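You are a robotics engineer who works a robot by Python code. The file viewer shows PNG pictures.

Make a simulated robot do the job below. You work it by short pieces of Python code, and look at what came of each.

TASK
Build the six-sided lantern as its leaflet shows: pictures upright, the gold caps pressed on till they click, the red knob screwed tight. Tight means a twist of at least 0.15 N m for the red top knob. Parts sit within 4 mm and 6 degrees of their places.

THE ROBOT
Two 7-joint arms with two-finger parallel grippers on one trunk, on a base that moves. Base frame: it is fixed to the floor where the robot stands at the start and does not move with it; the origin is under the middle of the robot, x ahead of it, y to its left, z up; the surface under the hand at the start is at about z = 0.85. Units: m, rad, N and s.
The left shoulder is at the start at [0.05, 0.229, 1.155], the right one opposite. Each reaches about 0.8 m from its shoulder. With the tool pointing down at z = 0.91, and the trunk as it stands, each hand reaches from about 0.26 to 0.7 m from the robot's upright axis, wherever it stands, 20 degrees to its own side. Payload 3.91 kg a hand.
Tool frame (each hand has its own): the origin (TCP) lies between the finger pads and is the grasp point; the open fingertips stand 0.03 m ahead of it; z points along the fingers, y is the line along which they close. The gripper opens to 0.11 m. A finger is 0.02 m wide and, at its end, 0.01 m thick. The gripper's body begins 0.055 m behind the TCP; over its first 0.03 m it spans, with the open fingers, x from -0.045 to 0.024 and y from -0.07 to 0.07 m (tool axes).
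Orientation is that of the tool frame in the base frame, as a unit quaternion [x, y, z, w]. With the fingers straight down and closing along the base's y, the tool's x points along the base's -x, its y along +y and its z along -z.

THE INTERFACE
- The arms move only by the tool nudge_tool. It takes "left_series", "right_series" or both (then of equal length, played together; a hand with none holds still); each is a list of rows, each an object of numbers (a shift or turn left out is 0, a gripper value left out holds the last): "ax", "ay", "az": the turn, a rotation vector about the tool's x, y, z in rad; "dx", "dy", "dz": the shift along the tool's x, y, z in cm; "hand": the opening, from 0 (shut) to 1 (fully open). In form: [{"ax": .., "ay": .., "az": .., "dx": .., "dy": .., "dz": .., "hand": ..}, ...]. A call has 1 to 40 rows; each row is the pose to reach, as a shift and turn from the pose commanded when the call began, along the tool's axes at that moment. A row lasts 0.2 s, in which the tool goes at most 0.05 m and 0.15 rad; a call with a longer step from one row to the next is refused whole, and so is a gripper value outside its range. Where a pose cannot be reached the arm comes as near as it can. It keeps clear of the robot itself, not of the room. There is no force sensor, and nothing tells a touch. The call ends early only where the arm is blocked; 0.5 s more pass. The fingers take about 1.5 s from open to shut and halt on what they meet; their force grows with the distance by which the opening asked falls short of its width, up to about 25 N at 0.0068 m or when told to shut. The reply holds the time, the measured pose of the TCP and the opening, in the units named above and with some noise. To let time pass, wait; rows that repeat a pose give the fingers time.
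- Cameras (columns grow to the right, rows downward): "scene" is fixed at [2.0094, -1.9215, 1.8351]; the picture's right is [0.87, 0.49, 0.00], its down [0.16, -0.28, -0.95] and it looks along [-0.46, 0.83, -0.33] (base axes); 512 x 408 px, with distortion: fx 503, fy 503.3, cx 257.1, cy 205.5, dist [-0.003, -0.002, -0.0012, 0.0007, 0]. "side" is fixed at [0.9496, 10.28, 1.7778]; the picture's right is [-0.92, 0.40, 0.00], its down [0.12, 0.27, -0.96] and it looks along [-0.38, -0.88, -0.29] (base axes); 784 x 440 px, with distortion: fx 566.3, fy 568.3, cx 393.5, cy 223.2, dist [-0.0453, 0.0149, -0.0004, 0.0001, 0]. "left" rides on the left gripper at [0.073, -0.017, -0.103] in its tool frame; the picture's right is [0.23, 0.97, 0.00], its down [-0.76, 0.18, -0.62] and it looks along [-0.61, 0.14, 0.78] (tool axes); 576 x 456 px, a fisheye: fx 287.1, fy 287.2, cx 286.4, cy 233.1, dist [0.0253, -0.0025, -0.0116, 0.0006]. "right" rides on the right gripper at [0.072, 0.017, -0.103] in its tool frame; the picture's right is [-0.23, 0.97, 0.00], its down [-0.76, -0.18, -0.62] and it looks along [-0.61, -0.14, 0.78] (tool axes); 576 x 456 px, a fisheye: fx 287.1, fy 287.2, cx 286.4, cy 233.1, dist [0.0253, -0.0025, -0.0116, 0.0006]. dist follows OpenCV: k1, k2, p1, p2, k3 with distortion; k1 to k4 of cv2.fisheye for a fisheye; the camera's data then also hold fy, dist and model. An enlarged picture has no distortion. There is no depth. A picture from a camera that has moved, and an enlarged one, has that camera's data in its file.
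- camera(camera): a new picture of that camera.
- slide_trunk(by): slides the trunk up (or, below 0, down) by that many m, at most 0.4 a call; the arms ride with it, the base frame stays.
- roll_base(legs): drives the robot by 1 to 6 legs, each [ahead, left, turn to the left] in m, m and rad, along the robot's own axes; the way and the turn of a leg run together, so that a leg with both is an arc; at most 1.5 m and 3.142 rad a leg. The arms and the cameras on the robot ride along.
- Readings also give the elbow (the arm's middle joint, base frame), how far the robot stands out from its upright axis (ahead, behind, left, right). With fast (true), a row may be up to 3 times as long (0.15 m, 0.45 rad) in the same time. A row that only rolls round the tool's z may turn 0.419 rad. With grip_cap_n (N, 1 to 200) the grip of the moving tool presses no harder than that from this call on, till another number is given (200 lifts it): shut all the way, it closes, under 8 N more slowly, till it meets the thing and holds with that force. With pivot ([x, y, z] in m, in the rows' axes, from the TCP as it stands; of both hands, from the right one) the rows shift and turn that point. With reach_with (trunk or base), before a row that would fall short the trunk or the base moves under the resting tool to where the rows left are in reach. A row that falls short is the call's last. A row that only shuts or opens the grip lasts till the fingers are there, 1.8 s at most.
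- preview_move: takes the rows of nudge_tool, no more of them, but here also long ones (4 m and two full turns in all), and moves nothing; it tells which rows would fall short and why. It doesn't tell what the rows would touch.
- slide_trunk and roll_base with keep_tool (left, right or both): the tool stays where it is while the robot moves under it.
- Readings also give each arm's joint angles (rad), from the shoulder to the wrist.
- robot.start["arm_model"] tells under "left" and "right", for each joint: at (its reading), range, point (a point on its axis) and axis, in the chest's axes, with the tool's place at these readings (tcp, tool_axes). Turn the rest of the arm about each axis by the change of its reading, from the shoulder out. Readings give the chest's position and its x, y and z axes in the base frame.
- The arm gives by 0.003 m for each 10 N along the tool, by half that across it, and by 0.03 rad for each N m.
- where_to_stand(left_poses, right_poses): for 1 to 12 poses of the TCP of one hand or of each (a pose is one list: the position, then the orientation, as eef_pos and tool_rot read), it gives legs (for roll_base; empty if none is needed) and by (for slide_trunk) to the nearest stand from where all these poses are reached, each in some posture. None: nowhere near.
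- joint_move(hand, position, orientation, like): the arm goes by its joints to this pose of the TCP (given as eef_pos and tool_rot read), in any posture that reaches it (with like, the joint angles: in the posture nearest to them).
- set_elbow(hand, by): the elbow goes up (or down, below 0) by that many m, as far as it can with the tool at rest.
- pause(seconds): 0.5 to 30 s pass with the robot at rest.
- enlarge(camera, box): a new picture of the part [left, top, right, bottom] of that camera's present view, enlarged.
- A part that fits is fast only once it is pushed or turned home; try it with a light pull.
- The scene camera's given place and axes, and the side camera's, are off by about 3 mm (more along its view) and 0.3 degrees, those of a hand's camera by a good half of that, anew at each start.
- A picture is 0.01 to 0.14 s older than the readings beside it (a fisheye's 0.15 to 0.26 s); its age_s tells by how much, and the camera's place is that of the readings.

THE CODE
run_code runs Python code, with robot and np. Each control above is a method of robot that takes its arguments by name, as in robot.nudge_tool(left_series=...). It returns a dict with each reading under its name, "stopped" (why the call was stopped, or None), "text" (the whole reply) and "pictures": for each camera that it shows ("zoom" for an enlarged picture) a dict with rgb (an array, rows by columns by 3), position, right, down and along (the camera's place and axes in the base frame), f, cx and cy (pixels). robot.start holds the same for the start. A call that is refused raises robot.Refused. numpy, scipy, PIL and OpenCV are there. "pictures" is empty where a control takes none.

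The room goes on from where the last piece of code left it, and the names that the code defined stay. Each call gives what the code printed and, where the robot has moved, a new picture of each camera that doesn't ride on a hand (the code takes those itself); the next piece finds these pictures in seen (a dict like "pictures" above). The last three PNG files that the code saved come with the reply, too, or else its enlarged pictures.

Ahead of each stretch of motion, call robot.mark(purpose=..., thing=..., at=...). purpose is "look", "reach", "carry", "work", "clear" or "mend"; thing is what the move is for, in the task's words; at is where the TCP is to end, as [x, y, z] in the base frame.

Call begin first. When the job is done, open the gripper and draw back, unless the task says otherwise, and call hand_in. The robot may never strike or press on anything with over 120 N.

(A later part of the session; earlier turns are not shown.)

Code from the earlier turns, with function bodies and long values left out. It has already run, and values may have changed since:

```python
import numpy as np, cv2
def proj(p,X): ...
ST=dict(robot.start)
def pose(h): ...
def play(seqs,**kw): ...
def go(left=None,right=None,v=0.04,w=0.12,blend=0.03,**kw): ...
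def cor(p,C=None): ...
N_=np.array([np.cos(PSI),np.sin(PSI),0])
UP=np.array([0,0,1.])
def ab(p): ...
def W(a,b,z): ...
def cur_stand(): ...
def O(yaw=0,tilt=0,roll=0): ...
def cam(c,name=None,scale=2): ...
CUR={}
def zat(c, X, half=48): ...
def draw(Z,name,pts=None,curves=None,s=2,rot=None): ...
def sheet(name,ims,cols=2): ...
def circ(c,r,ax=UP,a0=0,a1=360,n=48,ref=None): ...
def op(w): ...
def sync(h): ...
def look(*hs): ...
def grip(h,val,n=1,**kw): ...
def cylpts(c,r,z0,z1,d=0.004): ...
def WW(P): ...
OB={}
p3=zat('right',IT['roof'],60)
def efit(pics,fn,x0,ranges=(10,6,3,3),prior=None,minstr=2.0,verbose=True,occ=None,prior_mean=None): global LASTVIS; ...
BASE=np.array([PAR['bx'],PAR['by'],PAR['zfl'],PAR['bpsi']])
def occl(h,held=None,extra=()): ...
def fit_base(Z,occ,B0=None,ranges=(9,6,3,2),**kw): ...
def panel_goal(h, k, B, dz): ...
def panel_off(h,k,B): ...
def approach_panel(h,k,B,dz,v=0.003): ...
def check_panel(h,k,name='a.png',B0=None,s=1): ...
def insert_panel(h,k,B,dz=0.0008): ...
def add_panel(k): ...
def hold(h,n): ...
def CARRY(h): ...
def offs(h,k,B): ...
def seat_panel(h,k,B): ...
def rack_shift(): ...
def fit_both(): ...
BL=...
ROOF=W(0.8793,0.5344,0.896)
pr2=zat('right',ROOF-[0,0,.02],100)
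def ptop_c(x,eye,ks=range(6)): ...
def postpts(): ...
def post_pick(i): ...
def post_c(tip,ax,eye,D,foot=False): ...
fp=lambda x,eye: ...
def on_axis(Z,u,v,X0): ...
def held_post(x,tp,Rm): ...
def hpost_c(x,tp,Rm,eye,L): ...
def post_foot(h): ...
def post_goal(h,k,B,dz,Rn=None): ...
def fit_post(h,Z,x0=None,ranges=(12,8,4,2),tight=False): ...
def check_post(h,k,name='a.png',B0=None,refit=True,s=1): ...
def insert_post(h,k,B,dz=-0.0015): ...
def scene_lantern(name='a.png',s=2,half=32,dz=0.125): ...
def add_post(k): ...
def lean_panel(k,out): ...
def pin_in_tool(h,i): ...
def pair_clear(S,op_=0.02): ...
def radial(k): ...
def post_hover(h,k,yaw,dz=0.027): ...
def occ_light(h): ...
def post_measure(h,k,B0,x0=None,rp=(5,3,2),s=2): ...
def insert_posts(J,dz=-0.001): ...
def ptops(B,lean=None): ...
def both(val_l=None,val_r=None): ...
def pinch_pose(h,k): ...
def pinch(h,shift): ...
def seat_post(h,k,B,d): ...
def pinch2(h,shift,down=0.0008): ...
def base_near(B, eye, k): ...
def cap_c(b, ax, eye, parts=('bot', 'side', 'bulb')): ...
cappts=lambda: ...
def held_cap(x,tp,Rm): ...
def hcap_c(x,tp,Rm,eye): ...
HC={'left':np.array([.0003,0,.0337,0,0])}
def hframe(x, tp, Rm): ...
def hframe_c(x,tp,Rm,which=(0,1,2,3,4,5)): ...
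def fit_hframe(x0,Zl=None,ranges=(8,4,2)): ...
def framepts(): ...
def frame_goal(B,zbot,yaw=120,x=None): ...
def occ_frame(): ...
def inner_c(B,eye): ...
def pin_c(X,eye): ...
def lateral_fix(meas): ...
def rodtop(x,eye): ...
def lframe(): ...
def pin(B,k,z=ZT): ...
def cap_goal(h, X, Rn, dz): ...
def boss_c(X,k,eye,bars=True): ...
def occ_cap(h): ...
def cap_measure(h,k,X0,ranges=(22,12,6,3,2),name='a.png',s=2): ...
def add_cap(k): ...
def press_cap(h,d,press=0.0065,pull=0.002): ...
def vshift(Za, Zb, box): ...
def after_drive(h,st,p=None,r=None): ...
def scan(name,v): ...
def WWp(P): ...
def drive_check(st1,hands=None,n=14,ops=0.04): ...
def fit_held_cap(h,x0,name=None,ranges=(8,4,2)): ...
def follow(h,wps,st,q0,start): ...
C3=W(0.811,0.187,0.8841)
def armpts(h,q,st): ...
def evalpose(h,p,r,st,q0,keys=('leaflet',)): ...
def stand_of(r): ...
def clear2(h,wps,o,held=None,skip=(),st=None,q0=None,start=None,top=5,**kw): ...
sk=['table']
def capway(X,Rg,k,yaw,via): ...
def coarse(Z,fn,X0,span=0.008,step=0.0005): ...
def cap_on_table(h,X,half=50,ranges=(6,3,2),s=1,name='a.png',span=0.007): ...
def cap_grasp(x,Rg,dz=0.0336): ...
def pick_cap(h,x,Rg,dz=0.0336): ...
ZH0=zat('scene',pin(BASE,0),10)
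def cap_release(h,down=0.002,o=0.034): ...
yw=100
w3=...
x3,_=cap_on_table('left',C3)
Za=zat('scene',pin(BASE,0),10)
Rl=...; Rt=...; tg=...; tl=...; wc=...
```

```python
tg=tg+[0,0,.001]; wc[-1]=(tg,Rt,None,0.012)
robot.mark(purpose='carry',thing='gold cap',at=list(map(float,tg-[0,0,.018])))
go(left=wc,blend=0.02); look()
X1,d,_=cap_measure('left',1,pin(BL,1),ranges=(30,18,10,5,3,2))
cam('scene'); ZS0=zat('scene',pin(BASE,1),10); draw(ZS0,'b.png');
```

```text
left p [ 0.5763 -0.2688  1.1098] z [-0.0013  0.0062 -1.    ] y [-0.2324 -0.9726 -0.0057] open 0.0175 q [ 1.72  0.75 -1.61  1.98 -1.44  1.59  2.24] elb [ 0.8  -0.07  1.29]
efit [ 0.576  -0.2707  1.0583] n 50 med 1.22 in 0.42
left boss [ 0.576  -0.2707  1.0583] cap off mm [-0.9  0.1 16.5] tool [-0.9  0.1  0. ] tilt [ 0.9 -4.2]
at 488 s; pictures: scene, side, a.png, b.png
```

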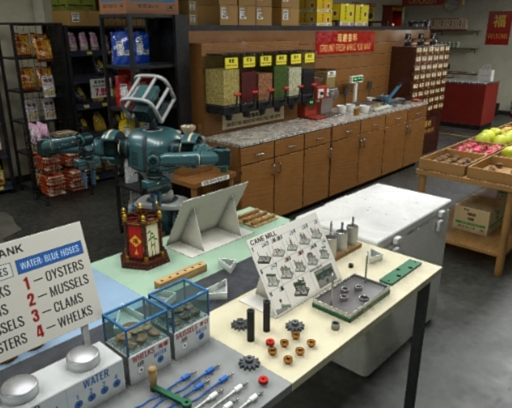

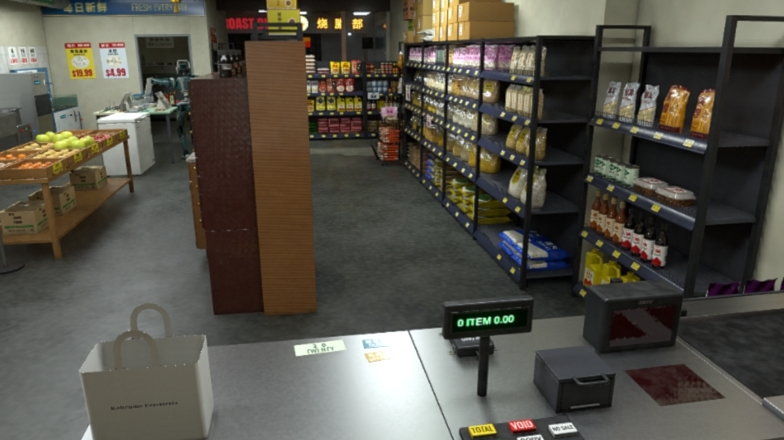

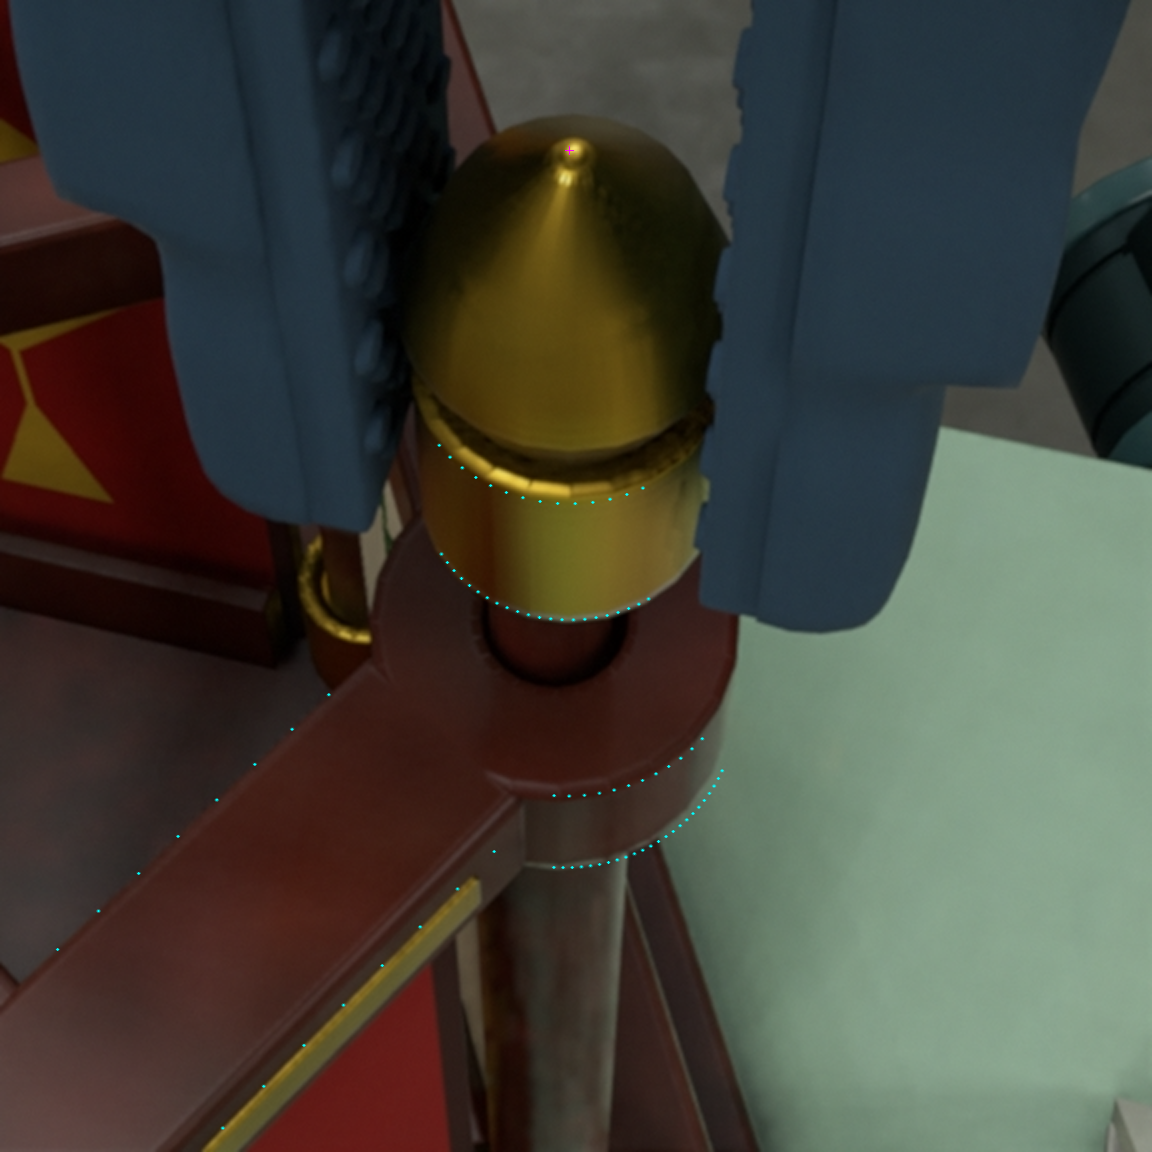

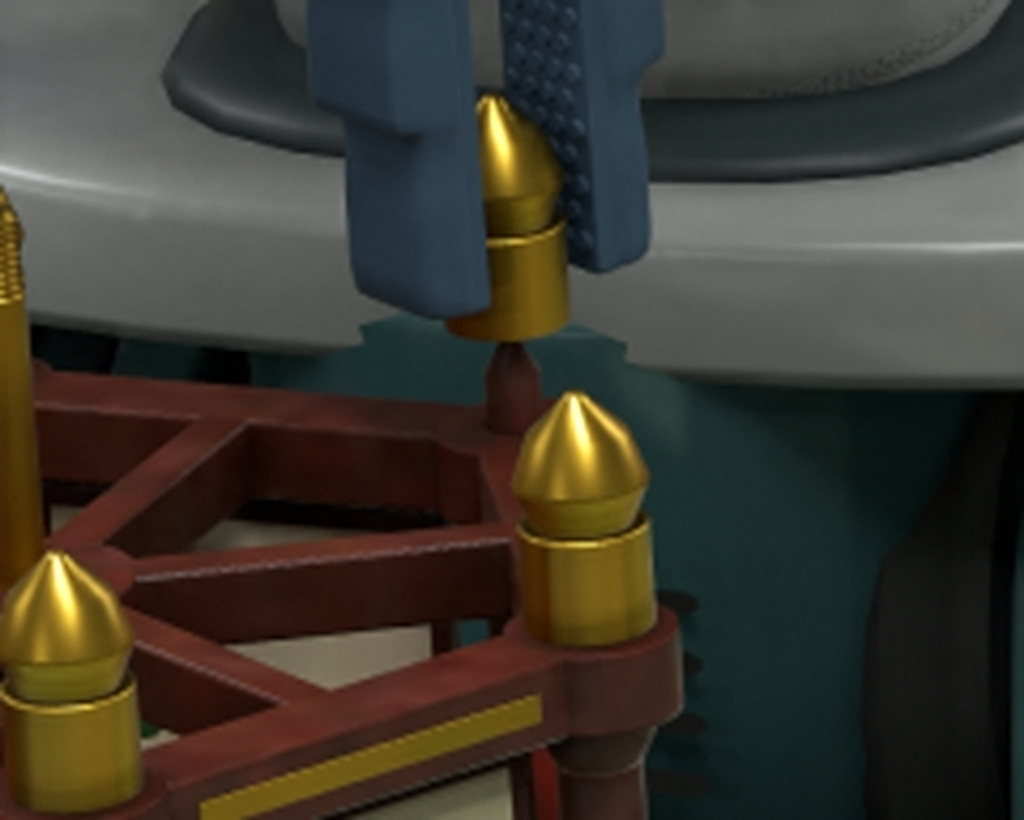

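```python
tl,Rl=pose('left'); d=Rl.apply([-0.0011,-0.0004,0])*[1,1,0]+[0,0,.0152]
robot.mark(purpose='work',thing='gold cap',at=list(map(float,tl-d)))
press_cap('left',d,press=0.007,pull=0.0024)
cam('scene'); Zs_=zat('scene',pin(BASE,1),10); draw(Zs_,'b.png'); print('rim',vshift(ZS0,Zs_,(180,390,340,520)),'cap0',vshift(ZS0,Zs_,(515,500,660,650)),'collar0',vshift(ZS0,Zs_,(550,725,690,790)))
_,d2,_=cap_measure('left',1,X1+[0,0,.003],ranges=(12,6,3,2),s=2)
ZH2=zat('scene',pin(BASE,2),10)
```

```text
left p [ 0.5765 -0.2709  1.0967] z [-0.0015  0.0042 -1.    ] y [-0.2324 -0.9726 -0.0037] open 0.0175 q [ 1.69  0.75 -1.62  1.98 -1.47  1.57  2.24] elb [ 0.8  -0.07  1.29]
travel mm [ -0.    0.2 -12.2] expected z -12.8
rim (np.int64(-2), np.int64(-8), 0.9732808470726013) cap0 (np.int64(-2), np.int64(-5), 0.9814283847808838) collar0 (np.int64(-1), np.int64(-6), 0.953543484210968)
efit [ 0.5746 -0.2682  1.0614] n 38 med 0.60 in 0.61
left boss [ 0.5746 -0.2682  1.0614] cap off mm [ 0.4 -2.1  1.1] tool [ 0.9  2.  -0. ] tilt [ 2.9 -5.4]
at 492 s; pictures: scene, side, b.png, a.png
```

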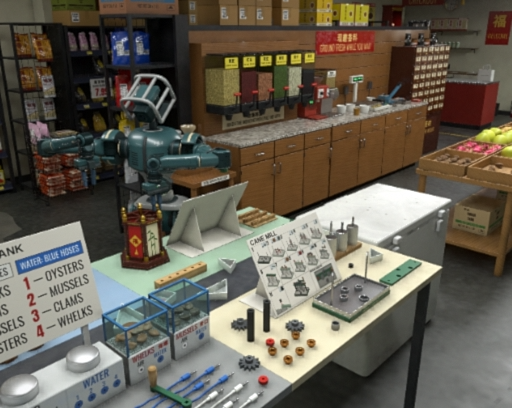

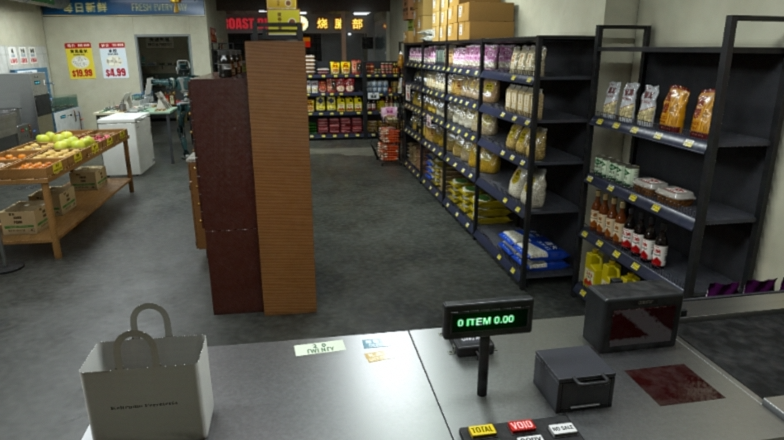

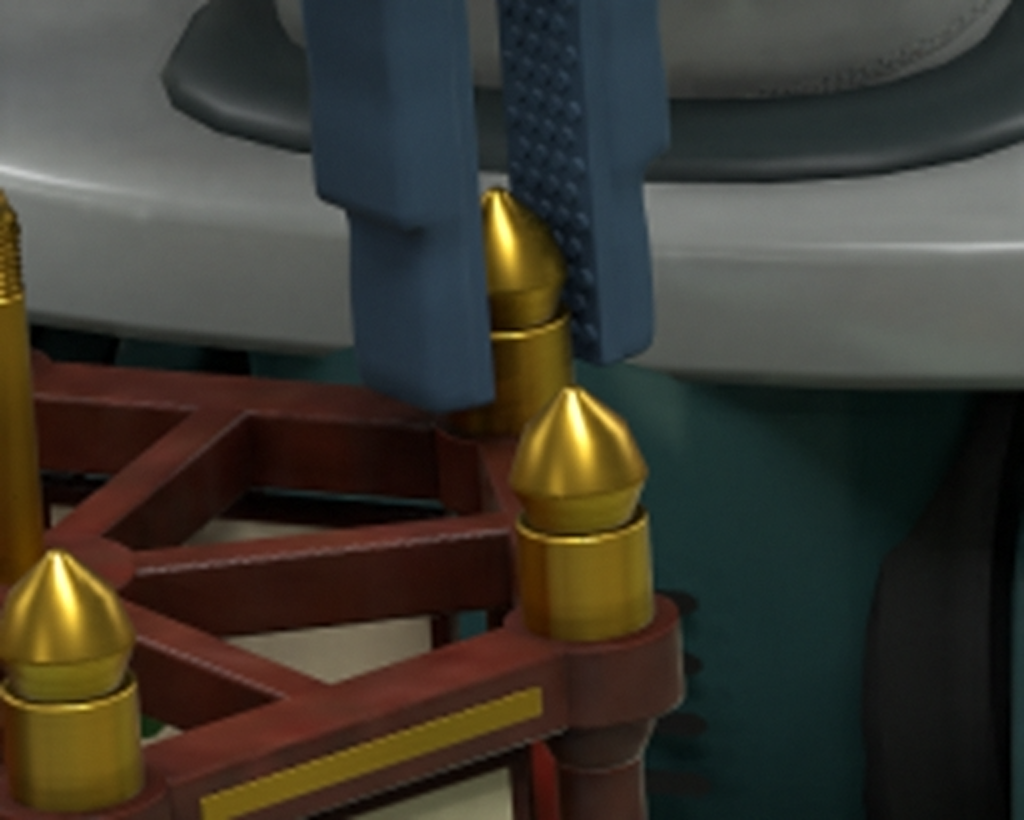

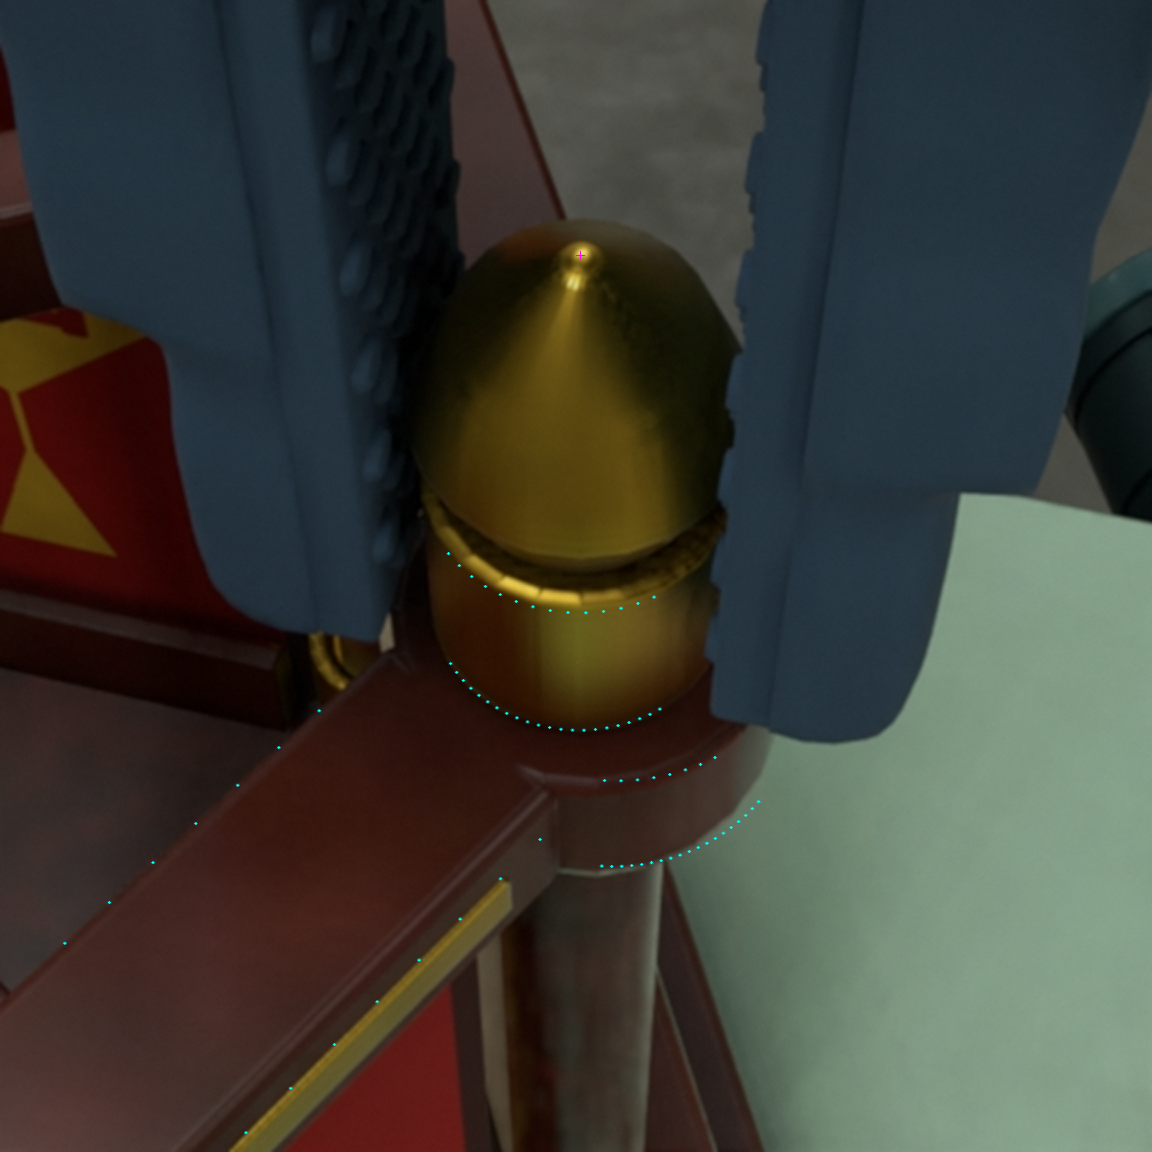

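```python
add_cap(1); print(ROOF,ab(ROOF),p3['cam'],p3['rgb'].shape,pr2['cam'],pr2['rgb'].shape)
def crop(p,X,half):
    u,v=proj(cor(p),X); a=np.asarray(p['rgb']); u=int(u);v=int(v); c=a[max(v-half,0):v+half,max(u-half,0):u+half][::-1,::-1]; return cv2.resize(np.ascontiguousarray(c),(576,576),interpolation=cv2.INTER_CUBIC)
sheet('a.png',[draw(p3,None,s=1),draw(pr2,None,s=1)])
cam('scene'); draw(zat('scene',ROOF,20),'b.png',pts={'roof':ROOF});
```

```text
[0.9804 0.3122 0.896 ] [0.8793 0.5344 0.896 ] right (576, 576, 3) right (576, 576, 3)
at 492 s; pictures: a.png, b.png
```

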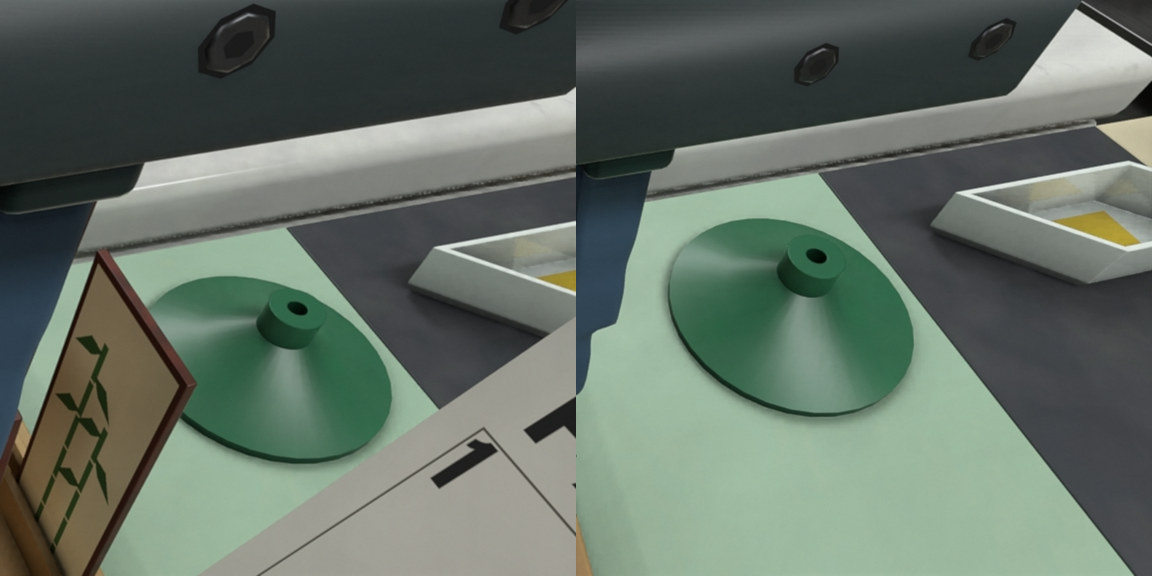

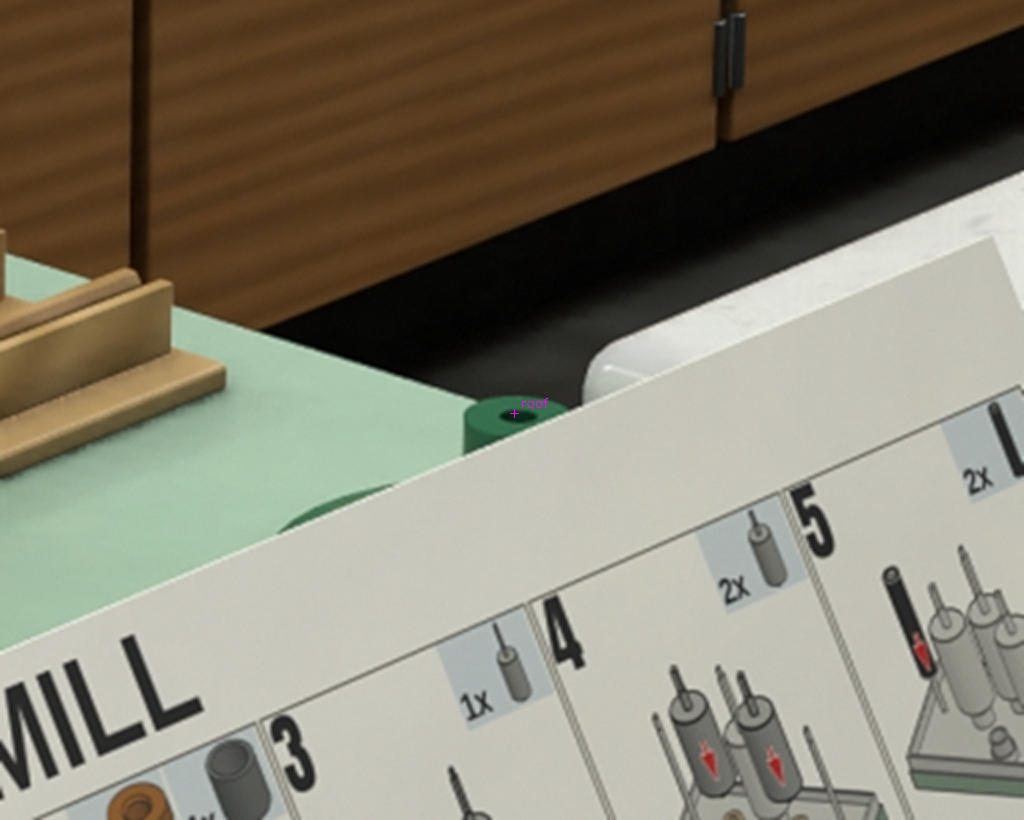

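```python
def roof_c(c,D,eye,ax=UP,parts=('rim','hub','hole','foot')):
    # c: centre of the hub's top
    R_,H,rh,hh,ro=D; ax=np.array(ax,float); L=[]
    if 'rim' in parts: L.append(circ(c-ax*(H-.003),R_,ax,-135,135,60,ref=eye-c))
    if 'hub' in parts: L.append(circ(c,rh,ax,n=30,ref=eye-c))
    if 'hole' in parts: L.append(circ(c,ro,ax,n=20,ref=eye-c))
    if 'foot' in parts: L.append(circ(c-ax*hh,rh,ax,-70,70,16,ref=eye-c))
    return L
fn=lambda x,eye: roof_c(x[:3],[x[3],x[2]-.8505,x[4],x[5],x[6]],eye)
x0=np.r_[ROOF,.06,.014,.016,.005]
draw(pr2,'b.png',curves=fn(x0,cor(pr2)['position']))
xr=efit([pr2],fn,x0,ranges=(8,5,3,2),prior=[.003,.003,.003,.005,.002,.005,.001])
draw(pr2,'a.png',curves=fn(xr,cor(pr2)['position']));
```

```text
efit [0.9829 0.3135 0.8948 0.064  0.0141 0.0157 0.0048] n 126 med 0.16 in 0.97
at 492 s; pictures: b.png, a.png
```

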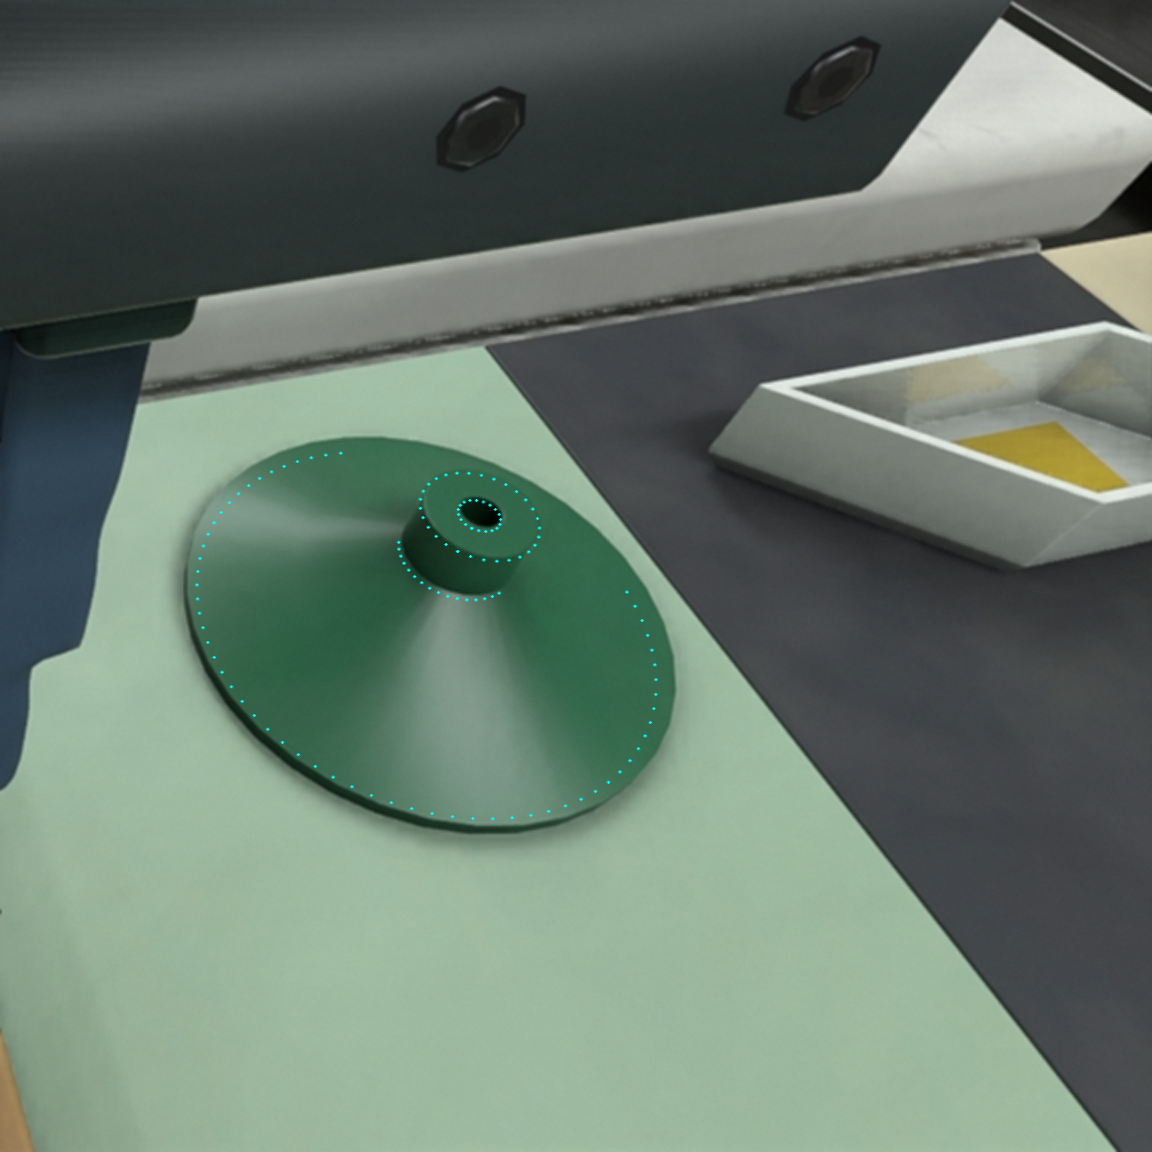

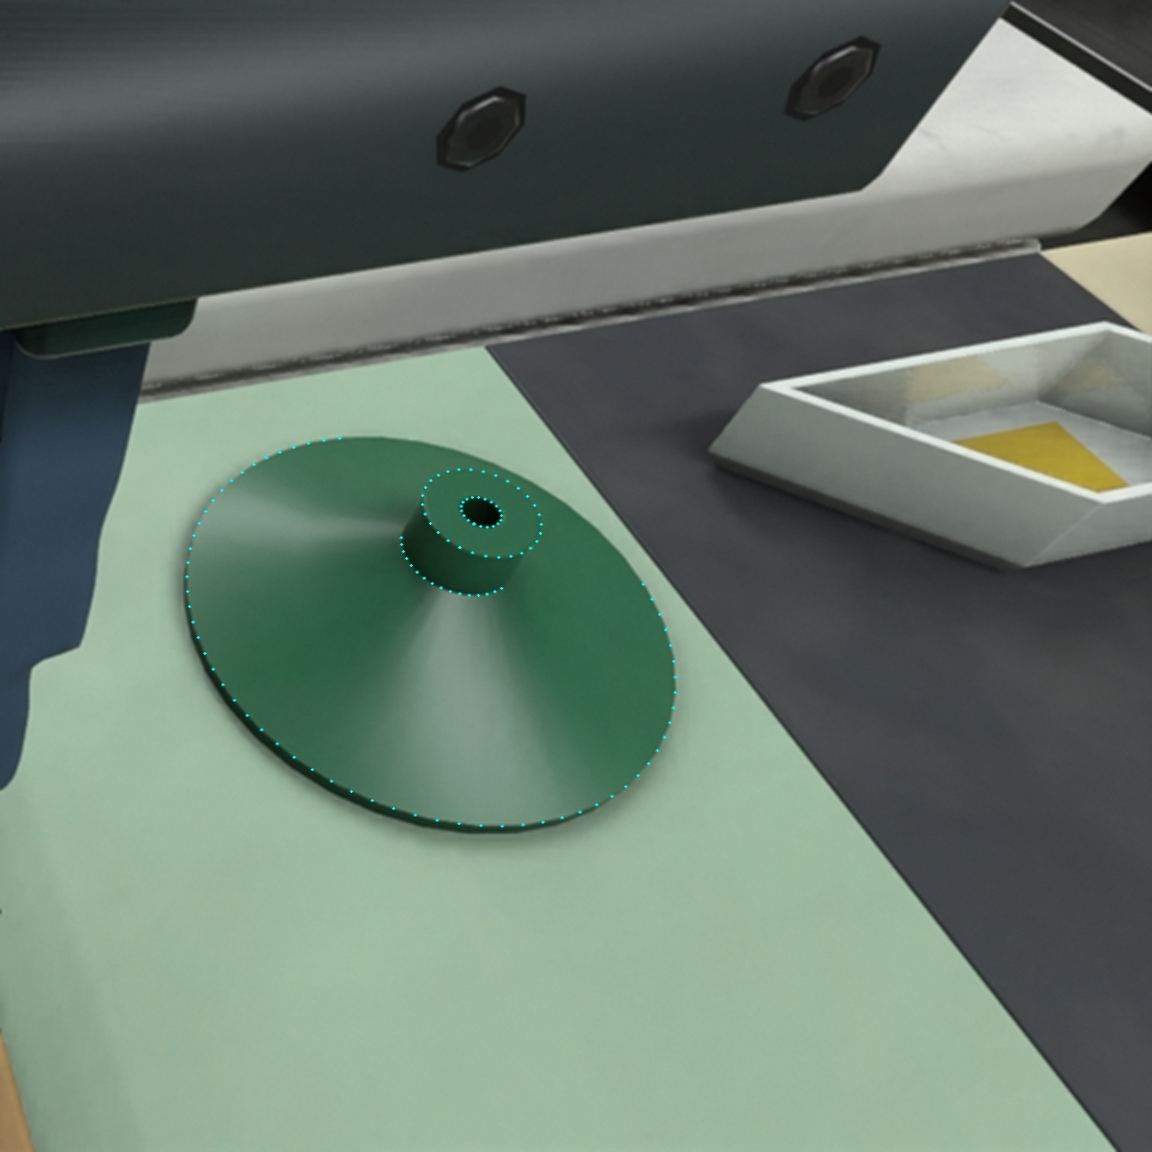

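```python
RD_=[0.064,0.0443,0.0141,0.0157,0.005]; ROOF=xr[:3].copy()
def roofpts(z0=0.0164):
    P=[cylpts([0,0],.0141,z0,z0+.0157)]
    for f in np.linspace(0,1,10): P.append(circ([0,0,z0+.0157+f*(.0256)],.0141+f*.05,n=int(20+60*f)))
    P.append(circ([0,0,z0+.0443],.064,n=90)); P+=[circ([0,0,z0+.0443],r_,n=50) for r_ in(.01,.02,.03,.04,.05)]
    return np.vstack(P)
gRf=ROOF+[0,0,.0164]; tl,Rl=pose('left'); yw=120
w4=[(tl+[0,0,.055],Rl,op(0.034),0.02),(W(0.70,-0.06,1.18),O(170),op(0.05)),(W(0.85,0.15,1.17),O(145)),(W(0.88,0.45,1.05),O(yw+5)),(gRf+[0,0,.045],O(yw),None,.03)]
q=clear2('left',w4+[(gRf,O(yw))],0.034,skip=sk+['L_cap1','L_frame','L_post1','L_p1','L_p0'],blend=0.03,top=5)
tg=np.r_[BL[:2],1.1114+0.007+0.0607]
wc=[(gRf+[0,0,.05],O(yw),None,0.02),(W(0.89,0.40,1.03),O(yw-10)),(W(0.88,0.0,1.11),O(75)),(W(0.80,-0.19,1.19),O(55)),(tg+[0,0,.015],O(45),None,.03),(tg,O(45),None,0.008)]
q=clear2('left',wc,0.028,held=roofpts(),q0=q,start=(gRf,O(yw)),skip=sk,blend=0.03,top=8)
```

```text
rows 28 err 0.0001 margin 0.08 j6@12 q [ 1.98  2.4  -1.97  1.25 -1.83  1.37 -1.1 ] elb [0.59 0.5  1.16] hand-leaflet 33@8 hand-rod 47@0 hand-L_cap2 52@0 hand-L_cap0 55@4 hand-L_post2 59@0
rows 32 err 0.0002 margin 0.15 j2@3 q [ 1.91  0.49 -1.69  1.57 -1.27  1.61 -0.27] elb [0.75 0.06 1.35] held-rod 9@31 held-L_cap3 27@31 held-L_cap2 27@31 held-L_cap4 27@31 held-L_cap1 28@31 held-L_cap0 28@31 held-L_cap5 29@31 hand-rod 38@31
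at 492 s; pictures: none, as the robot has not moved
```

```python
w4=[(tl+[0,0,.058],Rl,op(0.034),0.02),(W(0.76,-0.12,1.165),O(170)),(W(0.87,0.03,1.12),O(155),op(0.05)),(W(0.89,0.42,1.04),O(yw+5)),(gRf+[0,0,.045],O(yw),None,.03)]
q=clear2('left',w4+[(gRf,O(yw))],0.034,skip=sk+['L_cap1','L_frame','L_post1','L_p1','L_p0'],blend=0.03,top=5)
robot.mark(purpose='clear',thing='gold cap',at=list(map(float,tl+[0,0,.055])))
cap_release('left',0.0018); tl,Rl=pose('left'); w4[0]=(tl+[0,0,.058],Rl,op(0.034),0.02)
robot.mark(purpose='reach',thing='roof',at=list(map(float,gRf)))
go(left=w4,blend=0.03); look()
Zr=zat('left',ROOF-[0,0,.02],130); fn=lambda x,eye: roof_c(x[:3],[x[3],x[2]-.8505,x[4],x[5],x[6]],eye)
xr2=efit([Zr],fn,xr,ranges=(20,12,6,3,2),prior=[.004,.004,.002,.002,.001,.002,.0005],occ=occ_light('left'))
draw(Zr,'a.png',curves=fn(xr2,cor(Zr)['position'])); tl,Rl=pose('left'); print(Rl.inv().apply(xr2[:3]-tl)); cam('left','b.png',2)
scene_lantern('c.png')
```

```text
rows 30 err 0.0002 margin 0.18 j2@26 q [ 1.87  2.37 -2.02  1.25 -1.7   1.28 -1.08] elb [0.6  0.51 1.19] hand-leaflet 30@7 hand-L_cap0 37@5 hand-rod 47@0 hand-L_cap2 52@0 hand-L_post2 59@0
left p [ 0.5777 -0.2706  1.0962] z [-0.0015  0.0042 -1.    ] y [-0.2324 -0.9726 -0.0037] open 0.0346 q [ 1.69  0.75 -1.62  1.98 -1.48  1.57  2.24] elb [ 0.8  -0.07  1.29]
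left p [0.985  0.3132 0.9576] z [-0.0016  0.0012 -1.    ] y [-0.9588 -0.2842  0.0012] open 0.0505 q [ 1.78  2.37 -1.88  1.3  -1.67  1.37 -1.06] elb [0.69 0.36 1.21]
efit [0.9788 0.3132 0.8944 0.0639 0.0137 0.0163 0.0048] n 115 med 0.25 in 0.97
[-0.0016  0.0039  0.063 ]
at 499 s; pictures: scene, side, a.png, b.png, c.png
```

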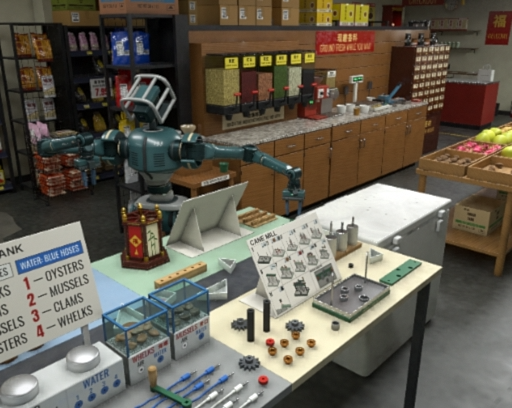

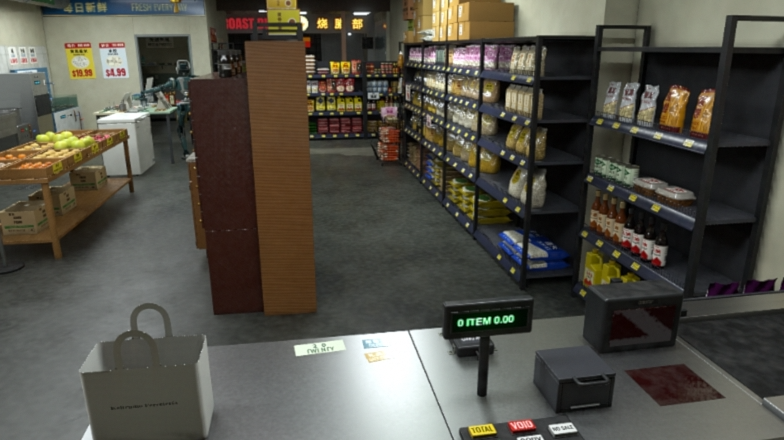

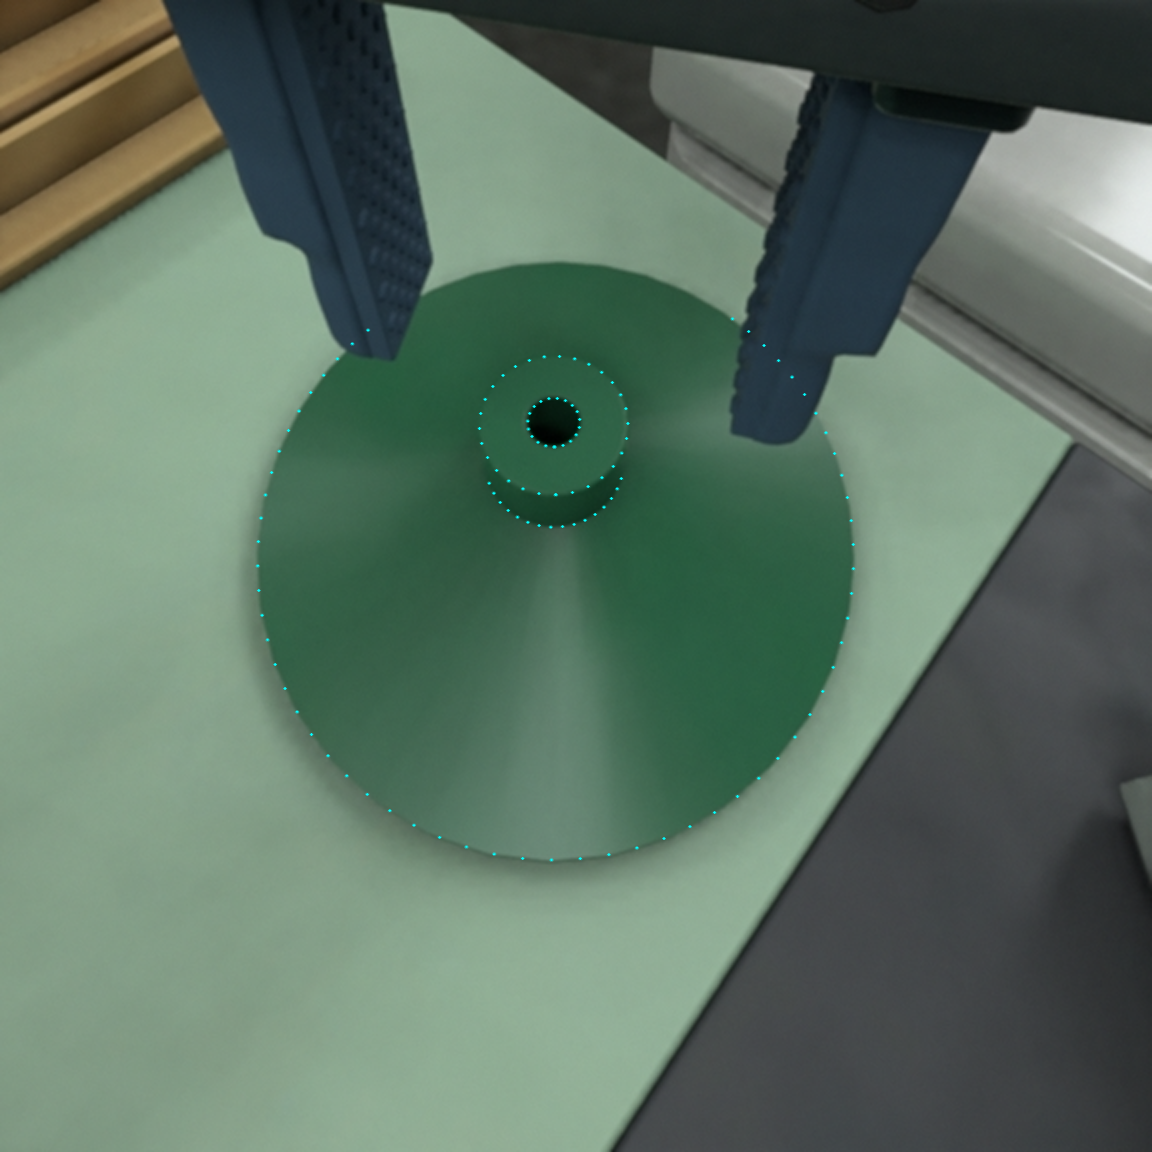

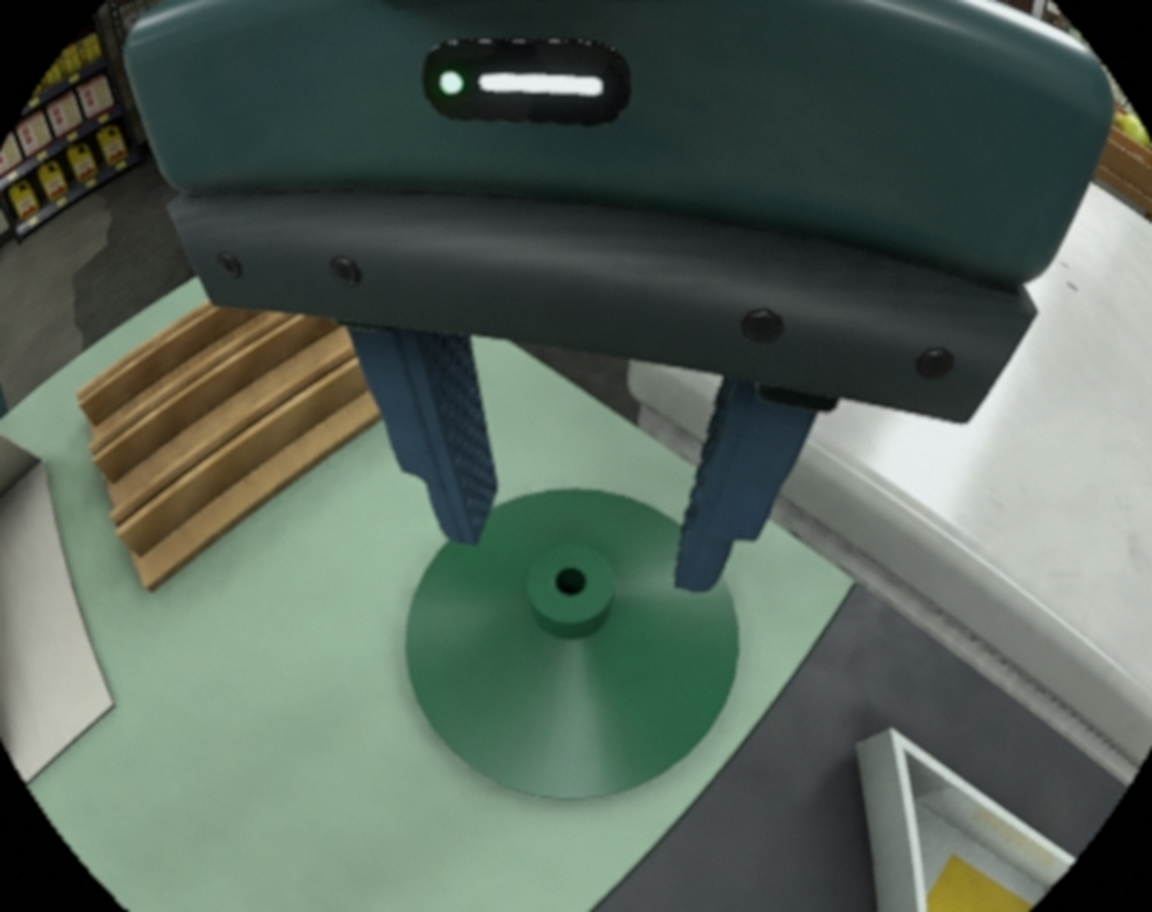

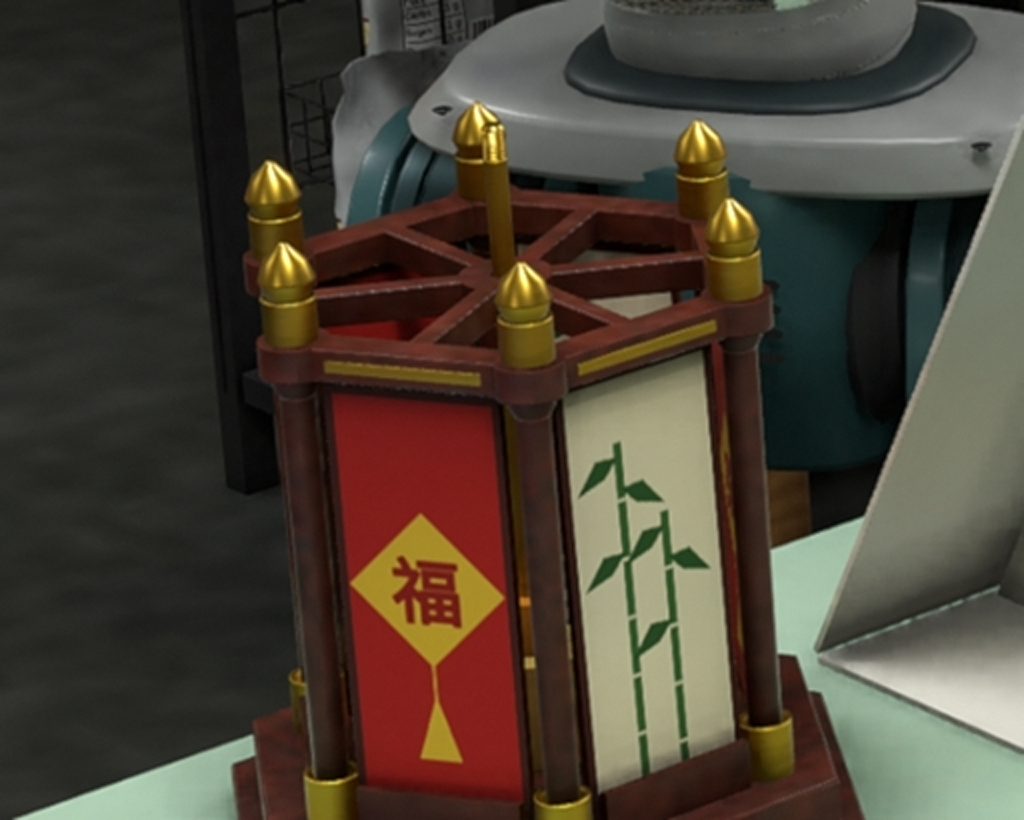

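```python
ZREF=zat('scene',np.r_[BASE[:2],1.10],12)
RD_=[0.0639,0.044,0.0138,0.016,0.0049]
g=xr2[:3]+[0,0,.0162]
go(left=[(g+[0,0,.02],O(yw),None,0.012),(g,O(yw),None,0.008)],blend=0.005); look()
def held_roof(x,tp,Rm):
    ax=-Rm.apply([x[3],x[4],1.]); return tp+Rm.apply(x[:3]),ax/np.linalg.norm(ax)
def hroof_c(x,tp,Rm,eye,parts=('rim','hub','hole','foot')):
    c,ax=held_roof(x,tp,Rm); R_,H,rh,hh,ro=RD_; rf=Rm.apply([1,0,0]); L=[circ(c-ax*(H-.003),R_,ax,-80,80,50,ref=rf),circ(c,ro,ax,n=20,ref=rf),circ(c,rh,ax,-50,50,14,ref=rf),circ(c-ax*hh,rh,ax,-45,45,12,ref=rf)]
    return L
def fit_hroof(x0,ranges=(12,6,3,2),name='a.png'):
    tp,Rm=pose('left'); Z=zat('left',tp+Rm.apply([0.02,0,.045]),120)
    x=efit([Z],lambda x,eye: hroof_c(x,tp,Rm,eye),x0,ranges=ranges,prior=[.002,.002,.002,.02,.02]); draw(Z,name,curves=hroof_c(x,tp,Rm,None)); return x
XRf=fit_hroof(np.array([0,0,.0162,0,0]))
if np.abs(XRf[:2]).max()<0.003:
    grip('left',0); look(); XRf=fit_hroof(np.r_[XRf[0],0,XRf[2],0,0])
```

```text
left p [0.9804 0.314  0.9111] z [-0.0004  0.0028 -1.    ] y [-0.9616 -0.2746 -0.0004] open 0.0505 q [ 1.88  2.37 -2.02  1.25 -1.71  1.28 -1.09] elb [0.69 0.35 1.19]
efit [-0.0005 -0.0001  0.0154 -0.0045  0.0008] n 96 med 0.29 in 0.95
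opening 0.0273 None
efit [-0.0002  0.0001  0.0153 -0.0078  0.0016] n 96 med 0.37 in 0.90
at 503 s; pictures: scene, side, a.png
```

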